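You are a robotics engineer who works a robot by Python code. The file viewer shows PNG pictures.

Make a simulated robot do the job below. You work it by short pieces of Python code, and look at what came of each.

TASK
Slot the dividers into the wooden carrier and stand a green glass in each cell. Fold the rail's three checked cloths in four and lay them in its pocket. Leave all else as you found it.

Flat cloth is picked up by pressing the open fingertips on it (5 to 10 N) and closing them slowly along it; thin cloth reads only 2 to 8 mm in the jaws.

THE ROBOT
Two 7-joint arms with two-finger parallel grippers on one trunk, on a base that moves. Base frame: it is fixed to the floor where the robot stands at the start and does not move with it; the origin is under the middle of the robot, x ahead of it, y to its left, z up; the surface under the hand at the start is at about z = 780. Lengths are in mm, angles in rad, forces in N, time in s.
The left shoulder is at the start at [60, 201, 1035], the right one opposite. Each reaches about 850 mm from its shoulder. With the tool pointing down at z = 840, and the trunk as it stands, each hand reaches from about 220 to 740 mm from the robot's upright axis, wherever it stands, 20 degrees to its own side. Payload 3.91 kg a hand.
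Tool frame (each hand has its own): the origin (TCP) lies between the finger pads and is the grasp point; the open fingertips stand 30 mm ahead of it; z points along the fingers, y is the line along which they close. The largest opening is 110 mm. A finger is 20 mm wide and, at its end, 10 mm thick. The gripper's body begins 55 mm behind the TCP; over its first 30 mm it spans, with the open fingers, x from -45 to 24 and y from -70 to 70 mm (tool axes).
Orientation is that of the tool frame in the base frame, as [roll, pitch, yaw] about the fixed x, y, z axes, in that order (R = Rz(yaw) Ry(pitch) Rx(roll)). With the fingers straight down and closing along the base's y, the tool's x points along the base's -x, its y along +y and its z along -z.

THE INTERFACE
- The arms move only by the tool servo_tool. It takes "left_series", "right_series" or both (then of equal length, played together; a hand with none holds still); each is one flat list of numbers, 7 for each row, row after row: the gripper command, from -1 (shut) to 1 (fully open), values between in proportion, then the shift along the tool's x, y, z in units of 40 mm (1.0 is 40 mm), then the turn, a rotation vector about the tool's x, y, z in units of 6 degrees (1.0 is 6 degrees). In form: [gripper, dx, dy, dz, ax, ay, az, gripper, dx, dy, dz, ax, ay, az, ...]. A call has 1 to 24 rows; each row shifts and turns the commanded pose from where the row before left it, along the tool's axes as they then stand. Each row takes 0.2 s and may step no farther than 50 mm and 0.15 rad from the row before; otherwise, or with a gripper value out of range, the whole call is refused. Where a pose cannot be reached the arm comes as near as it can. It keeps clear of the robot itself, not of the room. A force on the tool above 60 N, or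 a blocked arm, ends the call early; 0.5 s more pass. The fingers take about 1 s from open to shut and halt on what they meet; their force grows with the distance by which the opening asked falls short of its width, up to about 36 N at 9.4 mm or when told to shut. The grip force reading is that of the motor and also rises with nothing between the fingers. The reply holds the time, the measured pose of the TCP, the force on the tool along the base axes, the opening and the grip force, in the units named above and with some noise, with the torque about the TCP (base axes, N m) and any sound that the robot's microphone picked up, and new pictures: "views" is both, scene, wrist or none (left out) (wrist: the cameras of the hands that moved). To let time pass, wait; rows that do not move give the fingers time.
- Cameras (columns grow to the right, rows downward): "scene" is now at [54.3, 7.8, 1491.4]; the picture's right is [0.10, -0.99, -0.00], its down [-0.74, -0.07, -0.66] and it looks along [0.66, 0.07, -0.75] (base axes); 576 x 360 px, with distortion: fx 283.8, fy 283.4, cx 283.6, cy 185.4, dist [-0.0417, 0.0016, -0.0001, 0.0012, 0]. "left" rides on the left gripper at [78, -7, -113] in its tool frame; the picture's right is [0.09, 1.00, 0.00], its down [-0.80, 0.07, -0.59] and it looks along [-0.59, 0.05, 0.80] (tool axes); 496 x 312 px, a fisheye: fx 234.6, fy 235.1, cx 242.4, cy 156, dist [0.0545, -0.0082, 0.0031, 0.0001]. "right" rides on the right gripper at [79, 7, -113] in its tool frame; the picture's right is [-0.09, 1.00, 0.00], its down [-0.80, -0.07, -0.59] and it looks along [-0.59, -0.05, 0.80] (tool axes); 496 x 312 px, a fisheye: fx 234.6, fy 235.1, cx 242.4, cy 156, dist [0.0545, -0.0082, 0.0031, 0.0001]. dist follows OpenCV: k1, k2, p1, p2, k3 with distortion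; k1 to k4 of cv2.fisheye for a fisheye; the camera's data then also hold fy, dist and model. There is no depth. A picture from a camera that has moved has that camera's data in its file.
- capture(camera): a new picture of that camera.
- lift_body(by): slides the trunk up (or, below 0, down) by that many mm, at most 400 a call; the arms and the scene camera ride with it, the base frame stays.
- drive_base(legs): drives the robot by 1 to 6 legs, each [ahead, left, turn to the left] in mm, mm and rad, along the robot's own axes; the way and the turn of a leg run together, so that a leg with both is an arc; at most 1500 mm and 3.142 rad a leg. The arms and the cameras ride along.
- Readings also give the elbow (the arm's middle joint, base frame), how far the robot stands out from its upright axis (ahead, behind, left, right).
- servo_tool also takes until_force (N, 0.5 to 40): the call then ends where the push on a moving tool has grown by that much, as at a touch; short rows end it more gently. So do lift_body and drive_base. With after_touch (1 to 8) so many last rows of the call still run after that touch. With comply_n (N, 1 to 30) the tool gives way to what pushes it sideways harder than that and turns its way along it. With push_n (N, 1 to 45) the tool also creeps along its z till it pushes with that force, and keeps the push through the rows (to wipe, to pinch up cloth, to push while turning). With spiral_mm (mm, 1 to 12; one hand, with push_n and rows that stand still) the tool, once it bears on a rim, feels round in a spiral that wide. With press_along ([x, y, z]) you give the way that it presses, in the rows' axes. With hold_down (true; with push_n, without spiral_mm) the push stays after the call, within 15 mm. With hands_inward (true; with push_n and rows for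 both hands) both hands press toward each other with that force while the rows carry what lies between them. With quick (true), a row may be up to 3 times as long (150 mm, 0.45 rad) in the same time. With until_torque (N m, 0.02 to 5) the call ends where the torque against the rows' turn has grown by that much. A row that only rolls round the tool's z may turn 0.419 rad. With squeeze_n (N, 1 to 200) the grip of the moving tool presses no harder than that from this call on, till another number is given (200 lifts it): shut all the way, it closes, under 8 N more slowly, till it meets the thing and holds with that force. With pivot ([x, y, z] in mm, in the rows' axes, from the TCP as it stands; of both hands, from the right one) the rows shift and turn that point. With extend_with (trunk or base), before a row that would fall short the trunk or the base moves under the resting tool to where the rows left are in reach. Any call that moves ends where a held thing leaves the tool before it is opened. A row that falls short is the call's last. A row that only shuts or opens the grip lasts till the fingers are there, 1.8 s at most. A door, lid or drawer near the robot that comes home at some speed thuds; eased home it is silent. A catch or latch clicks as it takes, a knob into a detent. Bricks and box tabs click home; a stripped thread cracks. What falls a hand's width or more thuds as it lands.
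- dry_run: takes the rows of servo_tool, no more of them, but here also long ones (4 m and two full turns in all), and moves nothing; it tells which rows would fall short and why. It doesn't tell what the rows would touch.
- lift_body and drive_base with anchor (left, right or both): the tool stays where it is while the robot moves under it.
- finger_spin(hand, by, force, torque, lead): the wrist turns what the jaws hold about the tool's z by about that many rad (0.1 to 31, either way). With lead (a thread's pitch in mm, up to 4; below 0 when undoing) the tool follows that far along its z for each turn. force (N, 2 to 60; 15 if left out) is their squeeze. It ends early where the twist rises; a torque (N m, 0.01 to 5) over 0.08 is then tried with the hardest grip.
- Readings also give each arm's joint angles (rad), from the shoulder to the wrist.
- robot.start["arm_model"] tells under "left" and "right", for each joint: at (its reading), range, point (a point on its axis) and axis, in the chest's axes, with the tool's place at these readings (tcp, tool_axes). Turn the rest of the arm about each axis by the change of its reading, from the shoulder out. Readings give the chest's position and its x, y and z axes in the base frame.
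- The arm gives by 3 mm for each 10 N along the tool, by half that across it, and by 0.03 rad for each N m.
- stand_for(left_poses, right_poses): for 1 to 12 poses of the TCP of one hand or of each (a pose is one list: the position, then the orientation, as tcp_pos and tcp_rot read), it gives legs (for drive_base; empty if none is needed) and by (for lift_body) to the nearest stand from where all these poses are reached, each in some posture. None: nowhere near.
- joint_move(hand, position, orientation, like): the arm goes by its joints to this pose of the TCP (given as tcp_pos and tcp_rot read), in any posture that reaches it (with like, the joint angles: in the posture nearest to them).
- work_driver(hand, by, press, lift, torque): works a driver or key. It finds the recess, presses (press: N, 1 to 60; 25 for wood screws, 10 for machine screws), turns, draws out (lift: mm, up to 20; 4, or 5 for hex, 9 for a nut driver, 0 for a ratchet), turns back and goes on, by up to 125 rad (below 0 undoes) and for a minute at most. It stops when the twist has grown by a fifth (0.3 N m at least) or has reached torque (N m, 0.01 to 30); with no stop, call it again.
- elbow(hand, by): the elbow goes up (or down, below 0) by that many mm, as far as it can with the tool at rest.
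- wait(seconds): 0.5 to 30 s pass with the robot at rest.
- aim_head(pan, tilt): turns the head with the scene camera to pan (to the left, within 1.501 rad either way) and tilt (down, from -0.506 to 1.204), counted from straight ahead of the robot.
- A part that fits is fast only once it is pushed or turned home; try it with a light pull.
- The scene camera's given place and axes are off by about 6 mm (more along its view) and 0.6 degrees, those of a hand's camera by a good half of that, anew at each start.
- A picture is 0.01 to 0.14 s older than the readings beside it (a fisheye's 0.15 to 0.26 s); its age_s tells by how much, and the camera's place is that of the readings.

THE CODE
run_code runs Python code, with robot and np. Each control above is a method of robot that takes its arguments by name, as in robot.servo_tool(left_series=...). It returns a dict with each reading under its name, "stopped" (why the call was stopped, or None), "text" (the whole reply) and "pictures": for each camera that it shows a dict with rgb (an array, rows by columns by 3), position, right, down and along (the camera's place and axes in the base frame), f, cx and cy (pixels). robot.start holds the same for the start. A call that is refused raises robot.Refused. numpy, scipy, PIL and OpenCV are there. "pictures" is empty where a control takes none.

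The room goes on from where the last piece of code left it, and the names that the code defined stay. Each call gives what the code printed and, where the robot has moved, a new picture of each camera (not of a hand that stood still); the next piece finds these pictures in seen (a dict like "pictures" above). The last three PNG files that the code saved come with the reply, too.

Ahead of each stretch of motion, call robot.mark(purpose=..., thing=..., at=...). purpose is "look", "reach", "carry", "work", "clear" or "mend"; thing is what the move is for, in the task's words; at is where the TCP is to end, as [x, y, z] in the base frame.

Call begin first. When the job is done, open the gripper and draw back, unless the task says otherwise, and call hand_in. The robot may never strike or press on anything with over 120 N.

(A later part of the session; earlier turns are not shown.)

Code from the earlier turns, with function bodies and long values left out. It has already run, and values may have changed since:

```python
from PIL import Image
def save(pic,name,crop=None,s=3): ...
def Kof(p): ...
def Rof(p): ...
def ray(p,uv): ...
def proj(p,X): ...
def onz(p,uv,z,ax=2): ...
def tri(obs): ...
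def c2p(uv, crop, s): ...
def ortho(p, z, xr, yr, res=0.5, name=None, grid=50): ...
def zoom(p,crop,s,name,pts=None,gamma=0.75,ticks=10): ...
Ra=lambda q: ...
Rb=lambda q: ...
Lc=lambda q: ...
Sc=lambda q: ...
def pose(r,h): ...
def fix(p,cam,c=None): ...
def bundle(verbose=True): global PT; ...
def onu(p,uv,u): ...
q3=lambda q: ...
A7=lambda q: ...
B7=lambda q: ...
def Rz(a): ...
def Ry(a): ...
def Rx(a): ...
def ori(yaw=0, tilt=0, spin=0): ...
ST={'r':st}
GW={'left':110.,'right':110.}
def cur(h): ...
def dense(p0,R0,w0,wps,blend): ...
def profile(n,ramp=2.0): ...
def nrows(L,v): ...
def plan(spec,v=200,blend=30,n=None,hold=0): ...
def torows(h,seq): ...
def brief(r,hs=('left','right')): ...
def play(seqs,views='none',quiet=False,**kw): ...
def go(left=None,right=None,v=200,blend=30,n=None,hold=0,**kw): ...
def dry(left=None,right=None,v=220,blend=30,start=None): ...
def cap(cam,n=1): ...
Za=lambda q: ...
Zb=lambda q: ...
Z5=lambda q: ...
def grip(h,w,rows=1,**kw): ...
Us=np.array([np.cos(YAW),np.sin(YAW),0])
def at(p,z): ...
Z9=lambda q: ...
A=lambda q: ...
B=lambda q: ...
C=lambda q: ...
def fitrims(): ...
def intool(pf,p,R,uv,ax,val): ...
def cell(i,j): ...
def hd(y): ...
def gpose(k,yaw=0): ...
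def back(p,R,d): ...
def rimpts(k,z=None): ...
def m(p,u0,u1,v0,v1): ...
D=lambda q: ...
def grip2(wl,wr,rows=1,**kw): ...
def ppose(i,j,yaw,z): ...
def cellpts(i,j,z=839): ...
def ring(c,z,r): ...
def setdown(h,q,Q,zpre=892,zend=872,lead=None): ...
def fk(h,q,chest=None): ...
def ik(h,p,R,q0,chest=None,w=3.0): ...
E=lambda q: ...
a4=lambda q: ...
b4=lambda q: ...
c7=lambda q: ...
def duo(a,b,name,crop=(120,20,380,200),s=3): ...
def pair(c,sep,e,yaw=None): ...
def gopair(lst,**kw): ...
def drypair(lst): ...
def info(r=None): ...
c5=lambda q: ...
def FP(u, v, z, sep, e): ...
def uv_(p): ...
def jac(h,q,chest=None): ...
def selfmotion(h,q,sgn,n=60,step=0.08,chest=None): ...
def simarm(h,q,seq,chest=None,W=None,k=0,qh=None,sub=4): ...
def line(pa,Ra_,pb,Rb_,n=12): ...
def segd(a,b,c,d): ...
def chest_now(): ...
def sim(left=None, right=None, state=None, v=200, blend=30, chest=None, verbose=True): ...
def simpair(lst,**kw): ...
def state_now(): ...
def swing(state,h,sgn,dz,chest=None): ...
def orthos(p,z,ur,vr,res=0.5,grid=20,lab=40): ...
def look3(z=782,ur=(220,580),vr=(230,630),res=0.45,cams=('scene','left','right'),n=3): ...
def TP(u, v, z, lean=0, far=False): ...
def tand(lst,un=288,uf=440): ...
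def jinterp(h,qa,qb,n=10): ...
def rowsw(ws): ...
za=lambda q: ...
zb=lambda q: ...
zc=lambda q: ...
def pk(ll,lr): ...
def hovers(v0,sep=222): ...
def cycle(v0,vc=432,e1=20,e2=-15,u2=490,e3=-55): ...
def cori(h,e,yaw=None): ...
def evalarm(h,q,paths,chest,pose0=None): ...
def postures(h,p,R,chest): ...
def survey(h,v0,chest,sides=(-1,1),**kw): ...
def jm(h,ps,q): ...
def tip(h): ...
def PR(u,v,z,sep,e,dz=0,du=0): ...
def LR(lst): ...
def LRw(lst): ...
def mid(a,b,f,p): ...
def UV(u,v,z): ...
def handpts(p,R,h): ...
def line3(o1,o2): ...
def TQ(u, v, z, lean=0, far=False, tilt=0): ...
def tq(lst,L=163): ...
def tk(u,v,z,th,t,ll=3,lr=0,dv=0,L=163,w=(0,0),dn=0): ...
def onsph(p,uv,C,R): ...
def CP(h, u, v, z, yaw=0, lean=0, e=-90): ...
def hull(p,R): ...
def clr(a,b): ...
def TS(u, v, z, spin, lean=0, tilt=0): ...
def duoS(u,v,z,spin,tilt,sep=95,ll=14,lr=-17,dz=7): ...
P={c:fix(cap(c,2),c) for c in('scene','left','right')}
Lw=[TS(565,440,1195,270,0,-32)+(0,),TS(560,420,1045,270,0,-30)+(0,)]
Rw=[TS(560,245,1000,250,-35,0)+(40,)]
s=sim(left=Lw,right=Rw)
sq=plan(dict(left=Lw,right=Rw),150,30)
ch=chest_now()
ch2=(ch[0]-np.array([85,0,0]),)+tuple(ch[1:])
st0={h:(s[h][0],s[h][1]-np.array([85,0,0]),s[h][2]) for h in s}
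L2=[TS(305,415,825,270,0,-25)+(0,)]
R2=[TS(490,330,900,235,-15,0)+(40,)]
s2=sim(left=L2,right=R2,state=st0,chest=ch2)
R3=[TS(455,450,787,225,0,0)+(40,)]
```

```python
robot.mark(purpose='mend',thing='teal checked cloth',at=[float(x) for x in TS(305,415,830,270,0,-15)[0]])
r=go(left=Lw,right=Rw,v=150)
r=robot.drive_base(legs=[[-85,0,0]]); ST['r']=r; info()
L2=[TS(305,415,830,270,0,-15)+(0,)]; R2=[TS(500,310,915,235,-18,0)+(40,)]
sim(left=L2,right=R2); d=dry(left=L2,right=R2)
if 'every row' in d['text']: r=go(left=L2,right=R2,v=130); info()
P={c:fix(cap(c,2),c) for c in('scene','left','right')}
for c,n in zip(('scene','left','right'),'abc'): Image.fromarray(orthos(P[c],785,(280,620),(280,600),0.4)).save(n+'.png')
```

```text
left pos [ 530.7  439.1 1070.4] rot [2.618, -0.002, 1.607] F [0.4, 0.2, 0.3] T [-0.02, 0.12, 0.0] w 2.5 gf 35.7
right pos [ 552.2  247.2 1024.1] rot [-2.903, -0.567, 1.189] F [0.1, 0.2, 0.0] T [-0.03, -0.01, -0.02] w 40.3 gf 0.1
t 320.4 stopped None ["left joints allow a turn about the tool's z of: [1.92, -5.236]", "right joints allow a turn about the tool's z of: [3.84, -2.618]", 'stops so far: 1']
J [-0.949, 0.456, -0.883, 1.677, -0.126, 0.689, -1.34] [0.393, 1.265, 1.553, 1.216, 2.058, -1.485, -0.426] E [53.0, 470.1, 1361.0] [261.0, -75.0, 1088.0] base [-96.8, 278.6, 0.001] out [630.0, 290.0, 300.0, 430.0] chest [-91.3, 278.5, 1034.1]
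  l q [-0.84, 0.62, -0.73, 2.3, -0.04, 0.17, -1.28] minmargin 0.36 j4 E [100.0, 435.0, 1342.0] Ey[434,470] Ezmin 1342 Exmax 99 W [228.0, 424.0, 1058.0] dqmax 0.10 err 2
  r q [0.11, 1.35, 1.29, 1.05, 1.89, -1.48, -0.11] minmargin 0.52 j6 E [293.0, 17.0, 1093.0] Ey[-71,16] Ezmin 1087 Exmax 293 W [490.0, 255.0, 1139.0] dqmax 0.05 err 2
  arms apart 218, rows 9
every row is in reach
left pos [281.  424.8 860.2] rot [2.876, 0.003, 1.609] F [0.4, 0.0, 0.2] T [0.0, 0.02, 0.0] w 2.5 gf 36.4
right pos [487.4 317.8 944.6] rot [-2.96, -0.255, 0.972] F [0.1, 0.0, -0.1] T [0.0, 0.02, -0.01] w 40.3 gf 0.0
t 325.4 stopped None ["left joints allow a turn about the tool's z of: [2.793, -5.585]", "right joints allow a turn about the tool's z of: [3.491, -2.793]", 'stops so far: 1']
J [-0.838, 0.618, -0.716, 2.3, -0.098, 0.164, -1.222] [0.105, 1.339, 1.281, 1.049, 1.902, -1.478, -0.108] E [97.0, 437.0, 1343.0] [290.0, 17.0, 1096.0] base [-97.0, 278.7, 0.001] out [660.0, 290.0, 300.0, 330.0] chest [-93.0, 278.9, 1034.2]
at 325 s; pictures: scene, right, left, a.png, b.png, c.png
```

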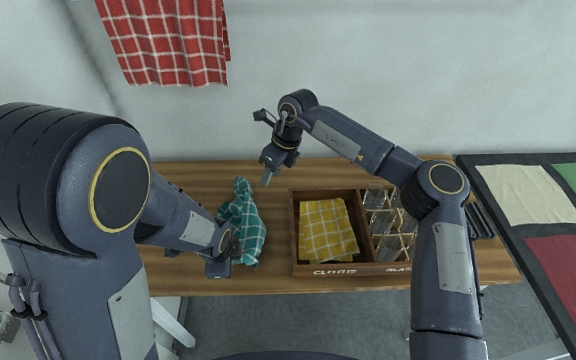

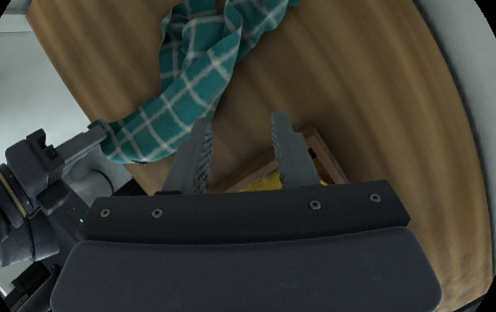

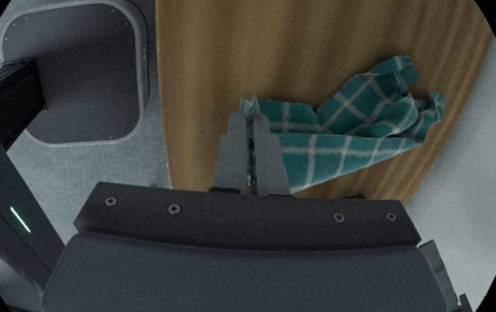

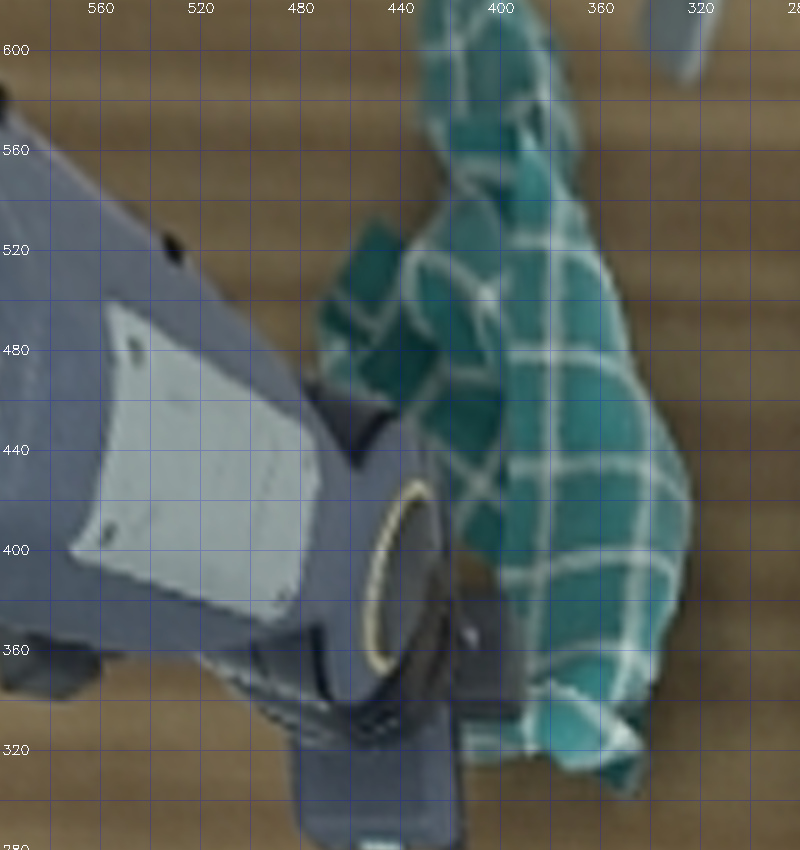

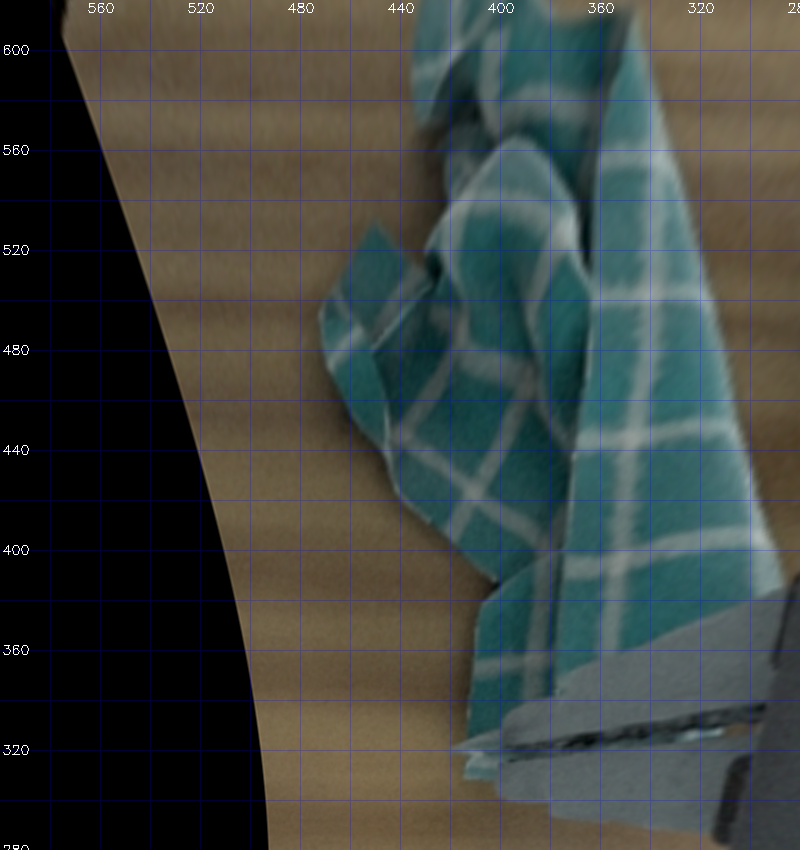

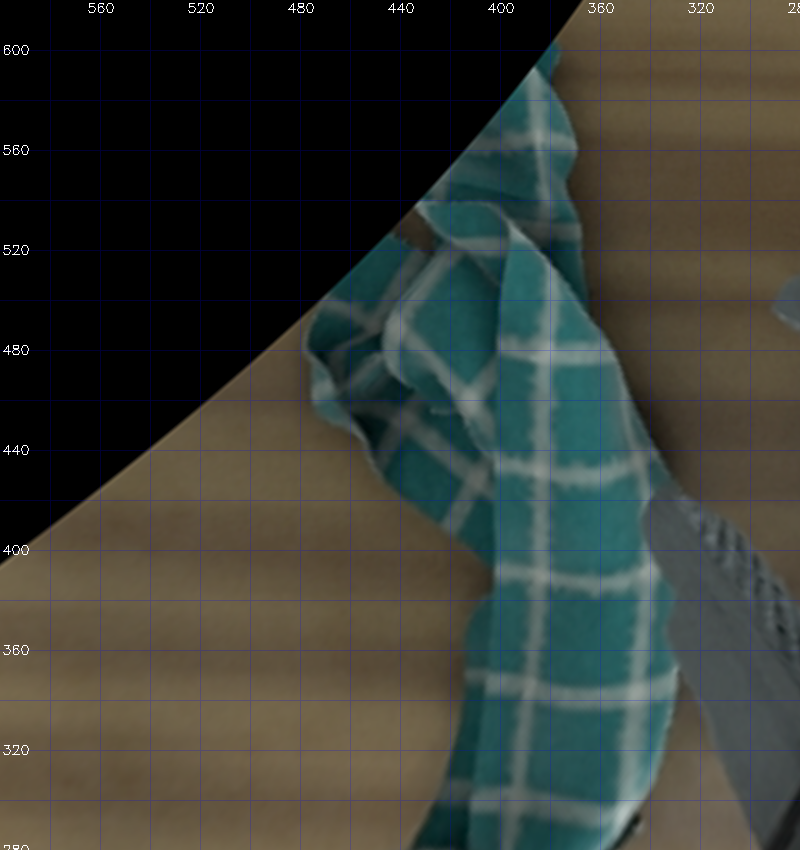

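```python
P={c:fix(cap(c,5),c) for c in('scene','left','right')}
zoom(P['scene'],(200,165,290,280),9,'a.png',gamma=0.65); zoom(P['left'],(225,40,465,200),5,'b.png',gamma=0.6); zoom(P['right'],(80,0,310,180),5,'c.png',gamma=0.5)
```

```text
at 325 s; pictures: a.png, b.png, c.png
```

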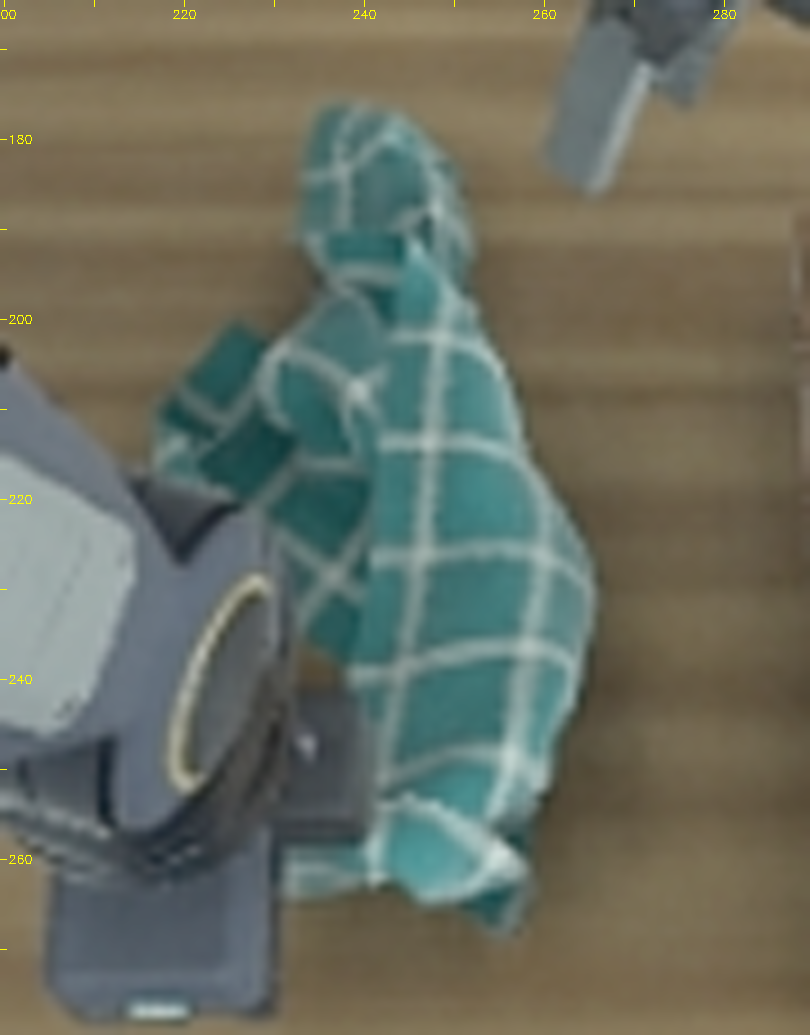

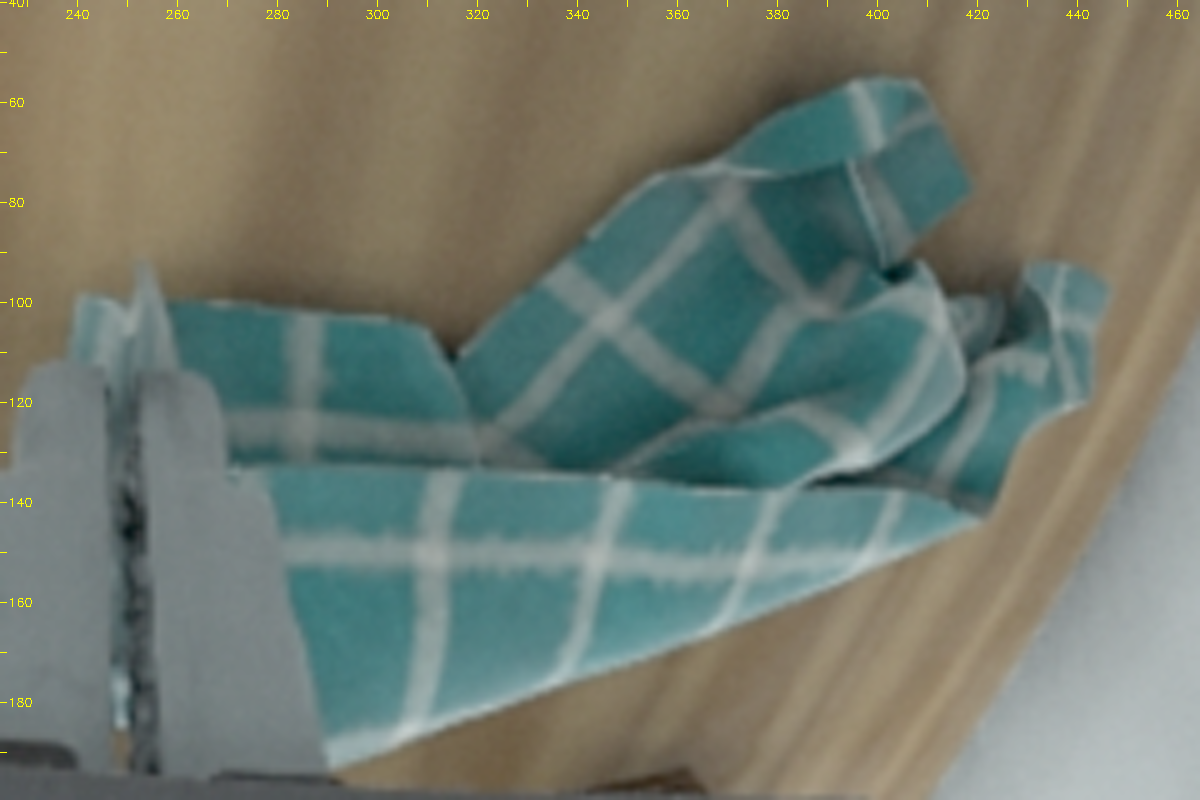

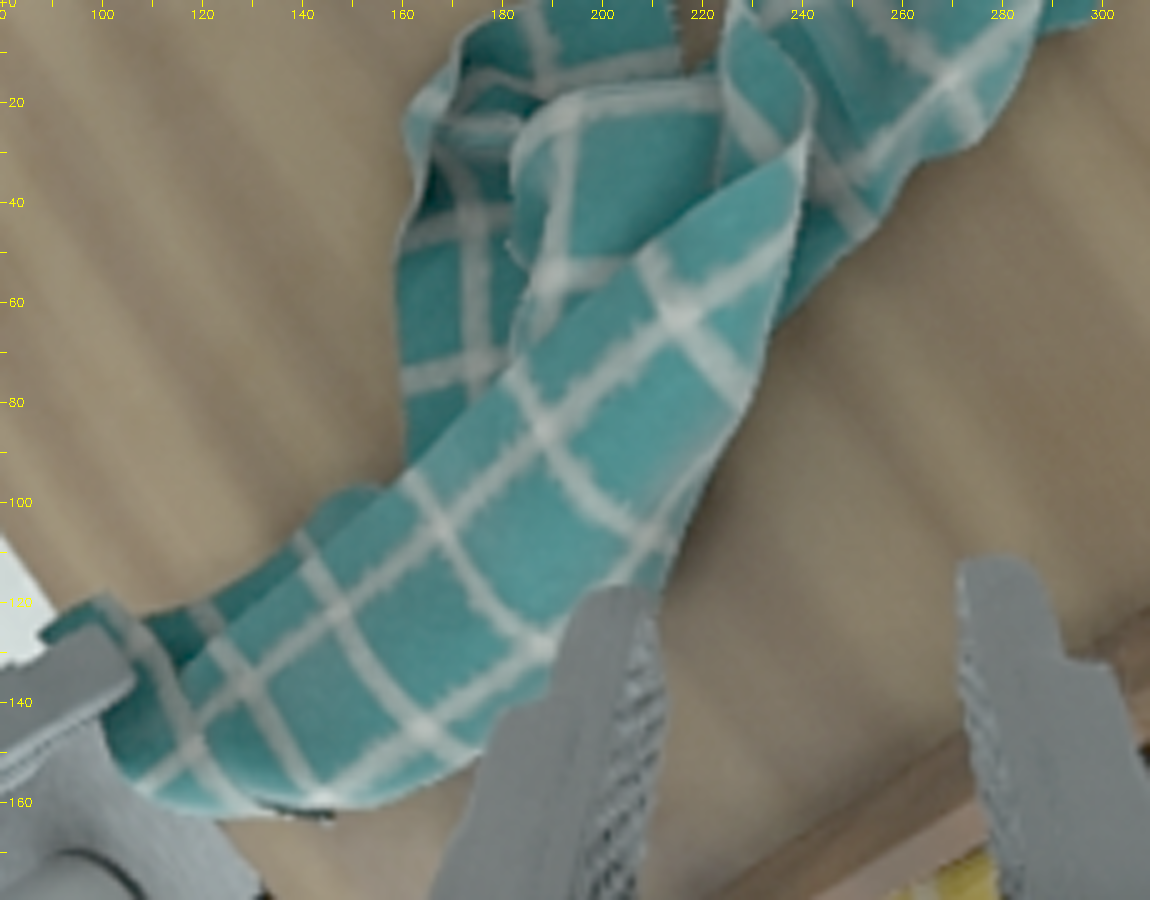

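```python
a1=CP('left',330,475,794,-30,0,-115)
rel=[CP('left',290,498,794,-30,0,-108)+(26,),CP('left',285,530,880,-30,0,-92)+(40,)]
s=sim(left=[a1+(0,)]); sim(left=rel,state=s); d=dry(left=[a1+(0,)]+rel)
robot.mark(purpose='mend',thing='teal checked cloth',at=[float(x) for x in a1[0]])
if 'every row' in d['text']:
    r=go(left=[a1+(0,)],v=120)
    r=grip2(26,None)
    r=go(left=rel,v=100,blend=10); info()
P={c:fix(cap(c,3),c) for c in('scene','left','right')}
for c,n in zip(('scene','left','right'),'abc'): Image.fromarray(orthos(P[c],785,(240,560),(320,600),0.35)).save(n+'.png')
```

```text
l q [-0.36, 0.92, -0.42, 1.67, -0.21, 1.05, -1.82] minmargin 0.38 j4 E [217.0, 461.0, 1260.0] Ey[443,467] Ezmin 1259 Exmax 217 W [400.0, 440.0, 1008.0] dqmax 0.11 err 1
  arms apart 163, rows 10
  l q [-0.36, 0.32, -0.51, 2.11, -0.31, 0.76, -1.95] minmargin 0.55 j4 E [66.0, 555.0, 1348.0] Ey[468,555] Ezmin 1269 Exmax 208 W [273.0, 536.0, 1116.0] dqmax 0.16 err 1
  arms apart 181, rows 6
every row is in reach
left pos [325.4 479.8 821.3] rot [-2.702, -0.005, 1.08] F [0.2, -0.3, 0.2] T [0.02, -0.03, 0.02] w 2.5 gf 35.5
t 328.5 stopped None ["left joints allow a turn about the tool's z of: [1.745, -5.934]", 'stops so far: 1']
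left pos [325.2 480.  821.6] rot [-2.702, -0.004, 1.08] F [0.3, -0.2, 0.1] T [0.02, 0.02, 0.0] w 26.3 gf 0.0
t 329.4 stopped None ["left joints allow a turn about the tool's z of: [1.745, -5.934]", 'stops so far: 1']
left pos [268.  538.8 909.4] rot [-3.103, 0.002, 1.079] F [0.2, -0.1, 0.0] T [0.01, 0.02, -0.01] w 40.3 gf 0.1
t 331.8 stopped None ["left joints allow a turn about the tool's z of: [1.222, -6.283]", 'stops so far: 1']
J [-0.377, 0.323, -0.532, 2.107, -0.3, 0.763, -1.965] [0.103, 1.337, 1.281, 1.047, 1.902, -1.48, -0.11] E [66.0, 552.0, 1348.0] [290.0, 17.0, 1096.0] base [-97.0, 278.6, 0.001] out [660.0, 290.0, 360.0, 330.0] chest [-93.2, 279.3, 1033.4]
at 332 s; pictures: scene, left, a.png, b.png, c.png
```

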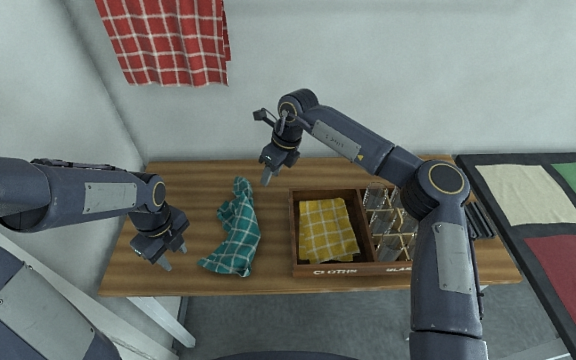

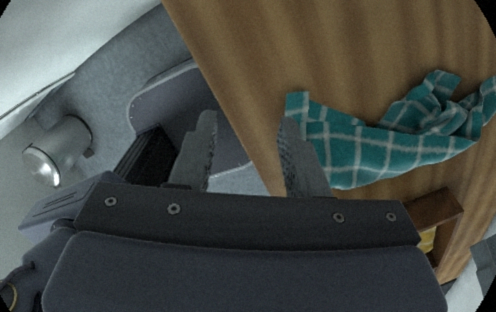

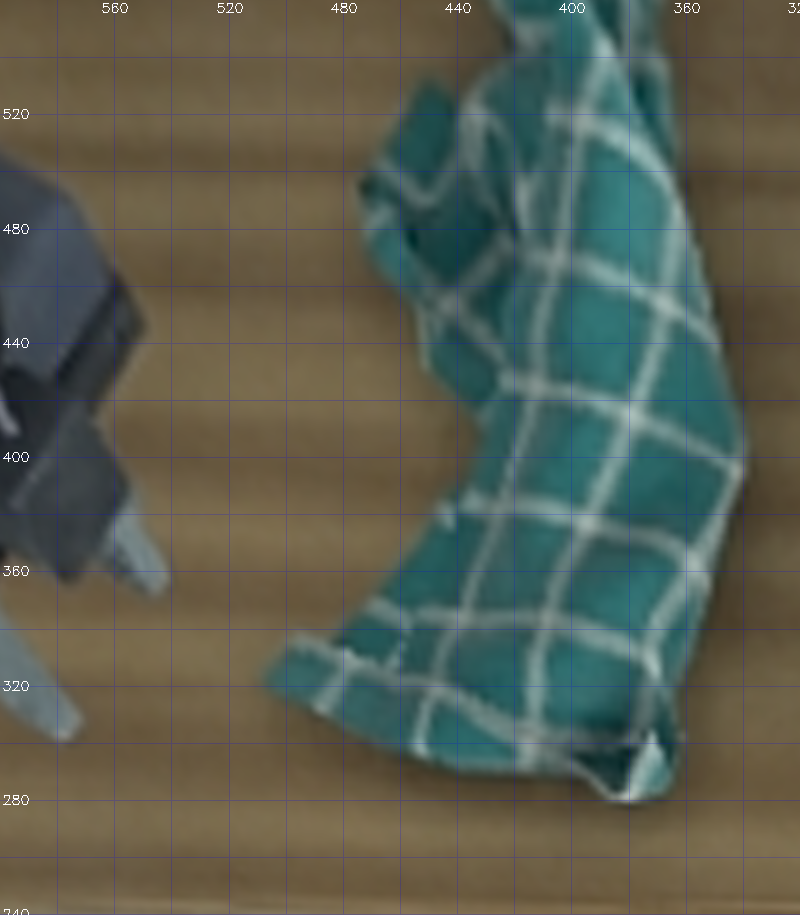

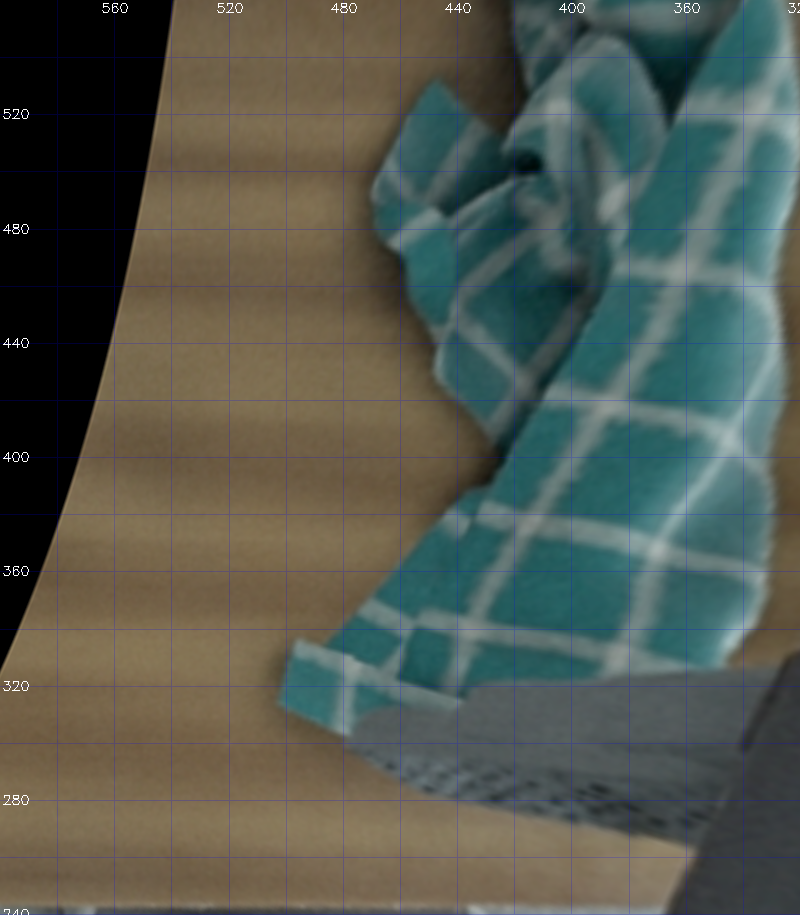

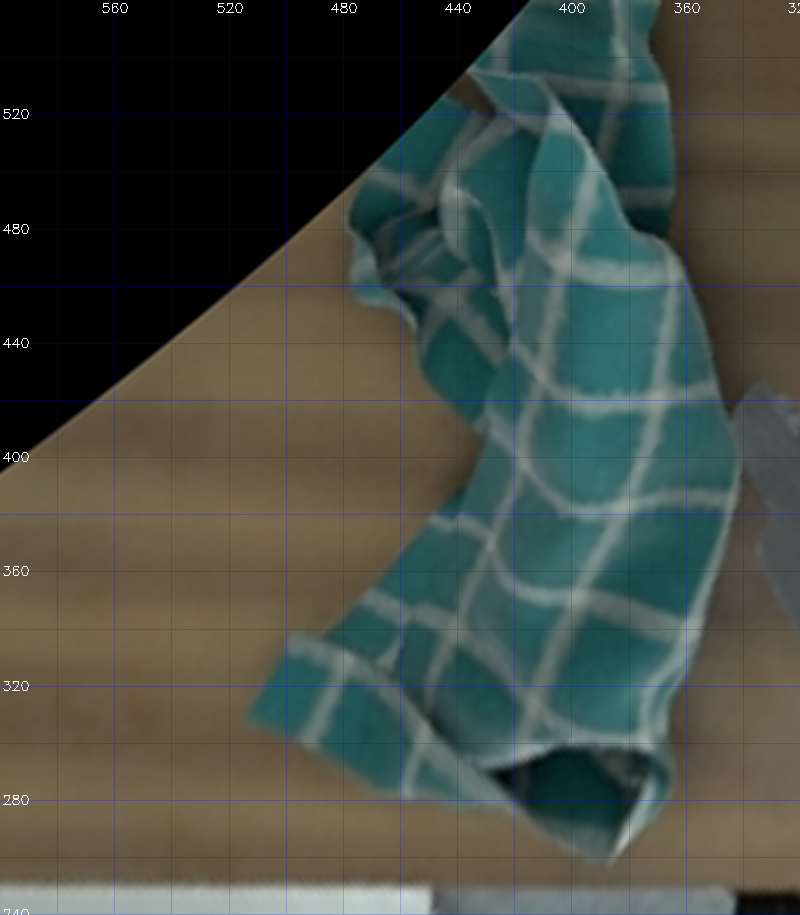

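```python
tl=CP('left',498,446,830,-32,4); tr=TS(480,265,950,255,-35,0)
Lw=[CP('left',440,465,890,-32,2)+(32,),tl+(32,)]
s=sim(left=Lw,right=[tr+(60,)]); d=dry(left=Lw,right=[tr+(60,)])
sq=plan(dict(left=Lw,right=[tr+(60,)]),200,30); print(min(clr(a,b) for a,b in zip(sq['left'],sq['right'])))
robot.mark(purpose='mend',thing='teal checked cloth',at=[float(x) for x in tl[0]])
if 'every row' in d['text']: r=go(left=Lw,right=[tr+(60,)],v=200); info()
P={c:fix(cap(c,3),c) for c in('left','right')}
Image.fromarray(orthos(P['left'],782,(420,570),(380,520),0.18)).save('a.png'); zoom(P['left'],(150,30,350,200),5,'b.png',gamma=0.6); zoom(P['right'],(150,0,350,130),5,'c.png',gamma=0.55)
```

```text
l q [-0.21, 0.93, -0.33, 1.27, -0.04, 1.0, -2.06] minmargin 0.59 j4 E [232.0, 496.0, 1241.0] Ey[496,548] Ezmin 1241 Exmax 232 W [489.0, 477.0, 1065.0] dqmax 0.13 err 2
  r q [0.4, 1.34, 1.5, 1.26, 2.01, -1.39, -0.52] minmargin 0.53 j6 E [266.0, -71.0, 1063.0] Ey[-71,11] Ezmin 1062 Exmax 290 W [474.0, 147.0, 1144.0] dqmax 0.06 err 2
  arms apart 233, rows 9
every row is in reach
99
left pos [483.4 464.8 860.1] rot [3.14, 0.073, 1.049] F [0.1, 0.0, 0.2] T [0.01, 0.01, 0.0] w 32.5 gf 0.2
right pos [471.5 263.6 974.7] rot [-2.96, -0.59, 1.286] F [0.2, 0.1, 0.0] T [-0.02, 0.02, -0.01] w 60.2 gf 0.0
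t 334.1 stopped None ["left joints allow a turn about the tool's z of: [1.396, -5.585]", "right joints allow a turn about the tool's z of: [3.84, -2.443]", 'stops so far: 1']
J [-0.197, 0.929, -0.316, 1.274, -0.042, 0.997, -2.059] [0.407, 1.335, 1.491, 1.264, 2.011, -1.384, -0.513] E [231.0, 498.0, 1243.0] [265.0, -73.0, 1065.0] base [-97.0, 278.7, 0.001] out [640.0, 290.0, 290.0, 430.0] chest [-92.4, 278.8, 1034.8]
at 334 s; pictures: scene, right, left, a.png, b.png, c.png
```

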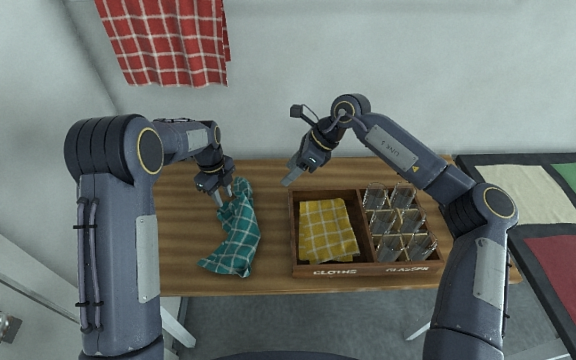

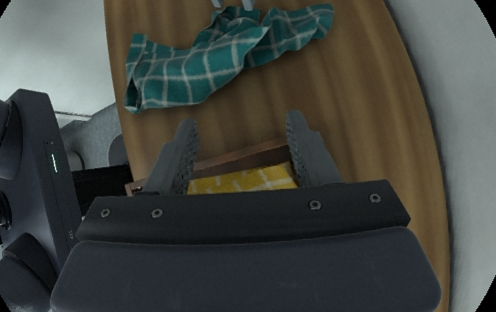

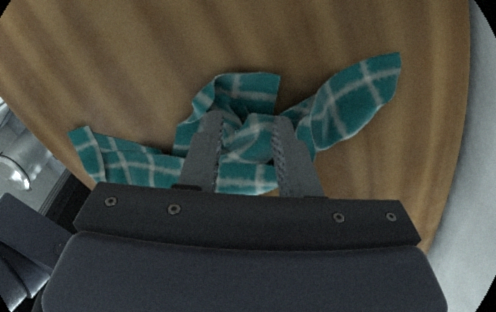

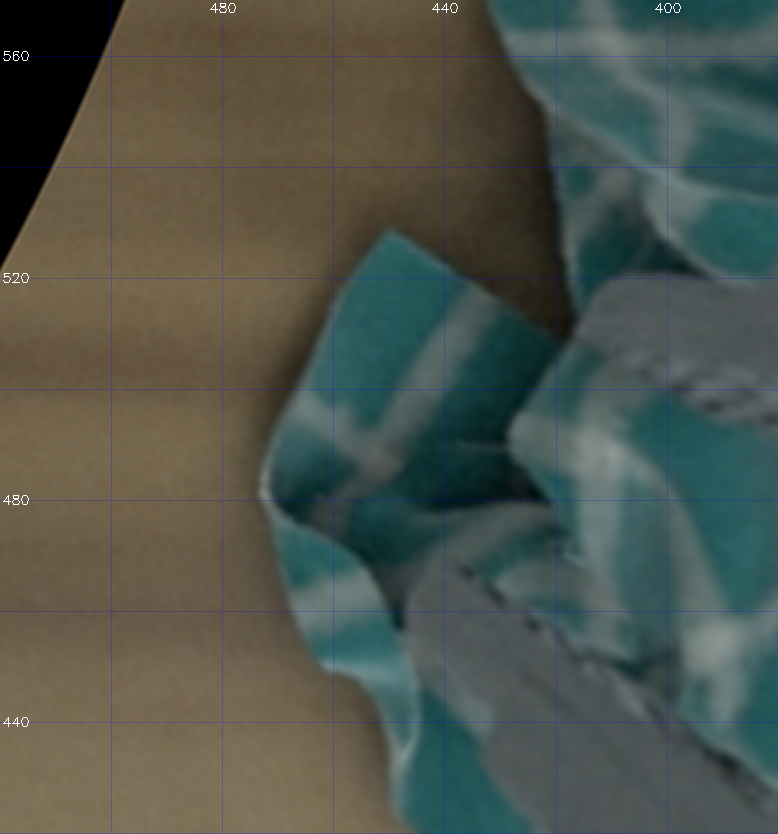

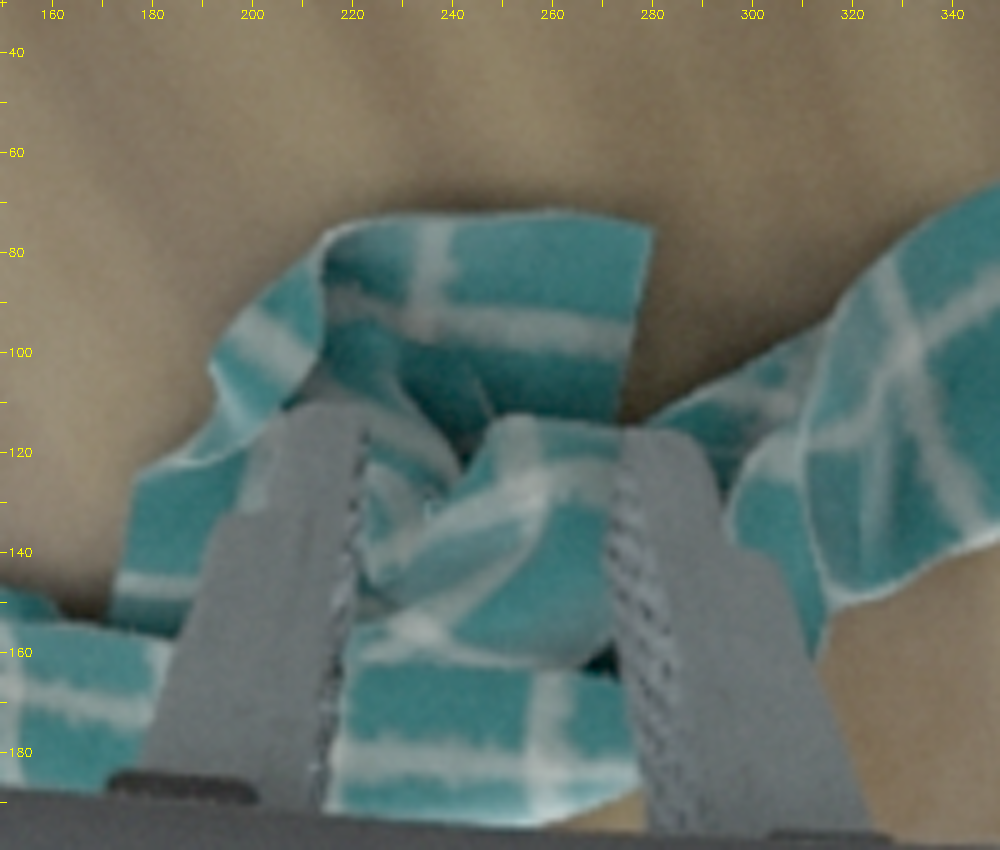

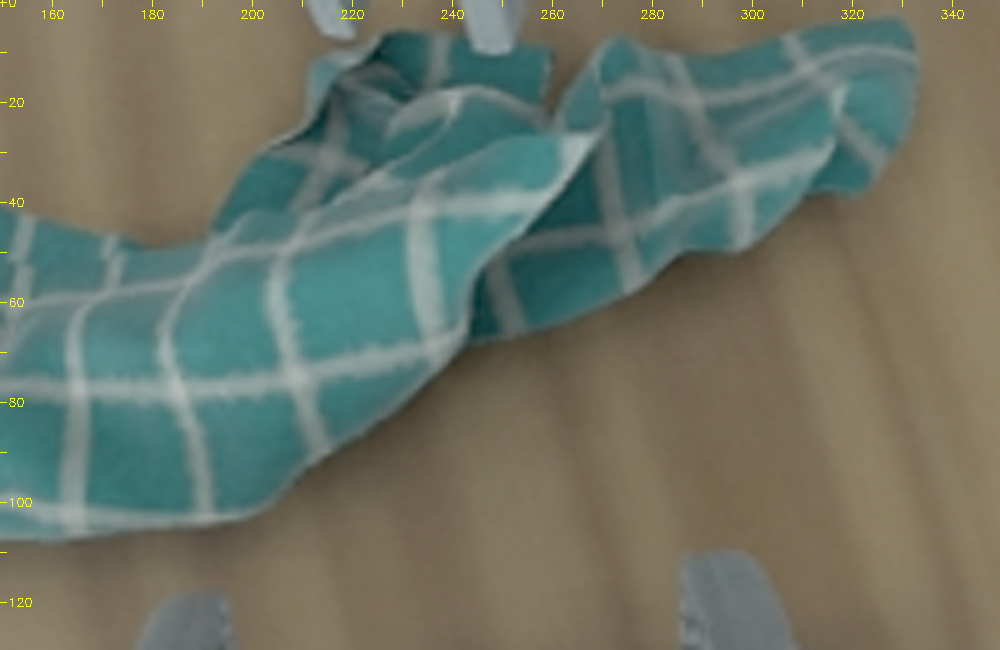

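```python
tl=CP('left',498,449.5,786,-32,4)
robot.mark(purpose='mend',thing='teal checked cloth',at=[float(x) for x in tl[0]])
r=go(left=[tl+(32,)],v=80)
ws=[32]*5+[24,16,8,0,0]
r=robot.servo_tool(left_series=rowsw(ws),push_n=7); ST['r']=r; GW['left']=0; brief(r)
P={c:fix(cap(c,2),c) for c in('left','right')}
zoom(P['left'],(150,30,350,200),5,'b.png',gamma=0.6); zoom(P['right'],(150,0,350,130),5,'c.png',gamma=0.55)
```

```text
left pos [483.7 467.5 816.4] rot [3.14, 0.072, 1.047] F [0.0, 0.0, -0.1] T [0.0, 0.01, 0.0] w 32.5 gf 0.2
t 335.6 stopped None ["left joints allow a turn about the tool's z of: [1.396, -5.76]", 'stops so far: 1']
left pos [484.3 468.  812.5] rot [3.138, 0.066, 1.047] F [0.6, 0.8, 6.9] T [-0.03, 0.08, -0.02] w 2.8 gf 17.9
right pos [471.5 263.7 974.7] rot [-2.96, -0.588, 1.285] F [0.3, 0.1, -0.1] T [-0.01, 0.02, 0.0] w 60.2 gf 0.0
t 343.4 stopped None ["left joints allow a turn about the tool's z of: [1.396, -5.76]", 'stops so far: 1']
at 343 s; pictures: scene, left, b.png, c.png
```

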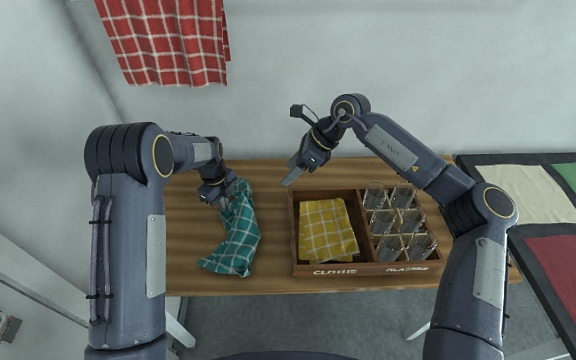

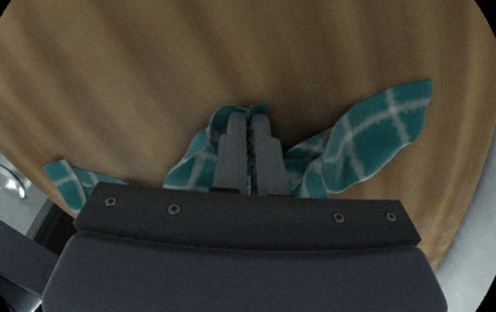

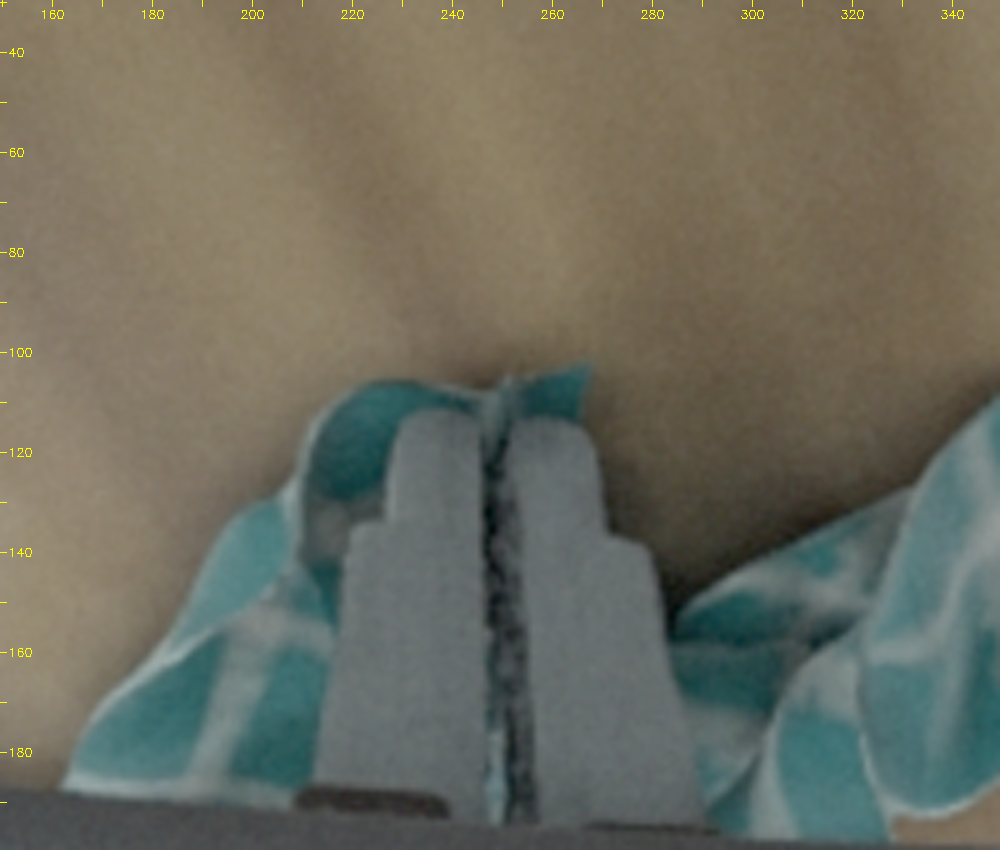

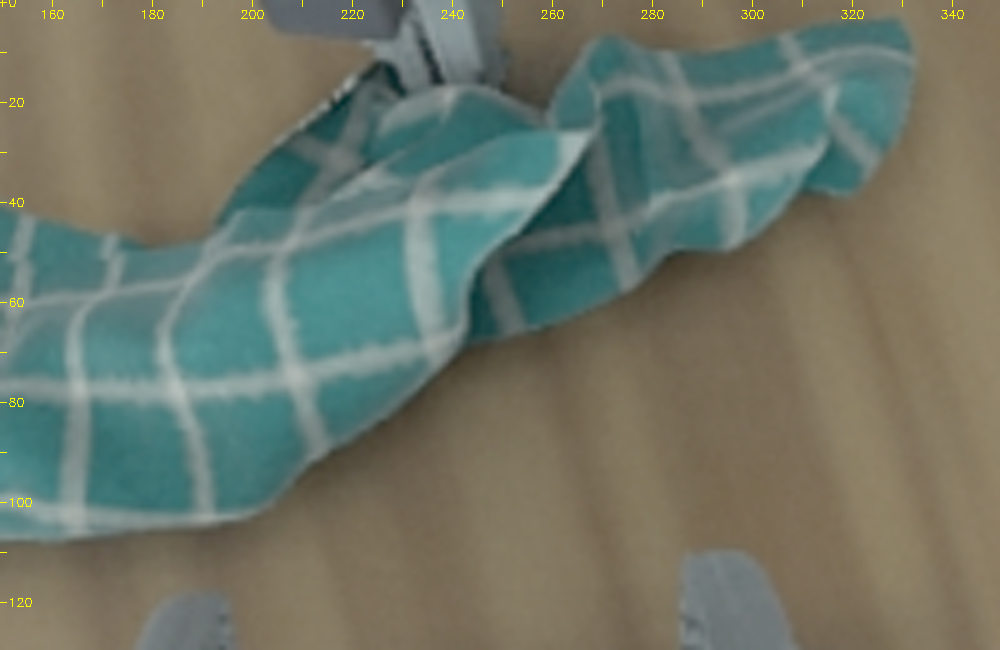

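```python
Lw=[CP('left',495,465,900,-25,2,-85)+(0,),TS(470,480,1250,270,0,-38)+(0,)]; Rw=[TS(470,270,1020,270,-70,0)+(60,)]
s=sim(left=Lw,right=Rw); d=dry(left=Lw,right=Rw)
robot.mark(purpose='mend',thing='teal checked cloth',at=[float(x) for x in Lw[-1][0]])
if 'every row' in d['text']: r=go(left=Lw,right=Rw,v=170); info()
P={c:fix(cap(c,2),c) for c in('scene','left','right')}
zoom(P['left'],(60,0,350,200),3,'a.png',gamma=0.6); zoom(P['right'],(100,0,400,220),4,'b.png',gamma=0.55); zoom(P['scene'],(140,40,300,250),5,'c.png')
```

```text
l q [-0.79, 0.18, -0.54, 1.25, -0.41, 1.17, -1.32] minmargin 0.84 j6 E [11.0, 553.0, 1362.0] Ey[496,552] Ezmin 1228 Exmax 242 W [307.0, 491.0, 1436.0] dqmax 0.09 err 2
  r q [0.61, 1.57, 1.79, 1.36, 2.19, -1.22, -0.9] minmargin 0.49 j2 E [242.0, -105.0, 968.0] Ey[-106,-75] Ezmin 967 Exmax 264 W [467.0, 65.0, 1102.0] dqmax 0.04 err 2
  arms apart 250, rows 14
every row is in reach
left pos [ 435.8  494.4 1270.2] rot [2.482, -0.002, 1.604] F [0.3, 0.3, -0.4] T [-0.03, 0.04, -0.03] w 2.5 gf 18.2
right pos [ 461.   257.9 1029.8] rot [3.142, -1.22, 1.608] F [0.2, -0.3, 0.0] T [-0.02, -0.02, -0.02] w 60.2 gf 0.0
t 347.1 stopped None ["left joints allow a turn about the tool's z of: [1.745, -5.061]", "right joints allow a turn about the tool's z of: [4.189, -2.094]", 'stops so far: 1']
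J [-0.738, 0.182, -0.478, 1.257, -0.429, 1.169, -1.307] [0.602, 1.574, 1.798, 1.356, 2.19, -1.227, -0.902] E [11.0, 555.0, 1359.0] [241.0, -104.0, 966.0] base [-97.0, 278.6, 0.001] out [620.0, 290.0, 340.0, 460.0] chest [-93.1, 278.7, 1032.9]
at 348 s; pictures: scene, right, left, a.png, b.png, c.png
```

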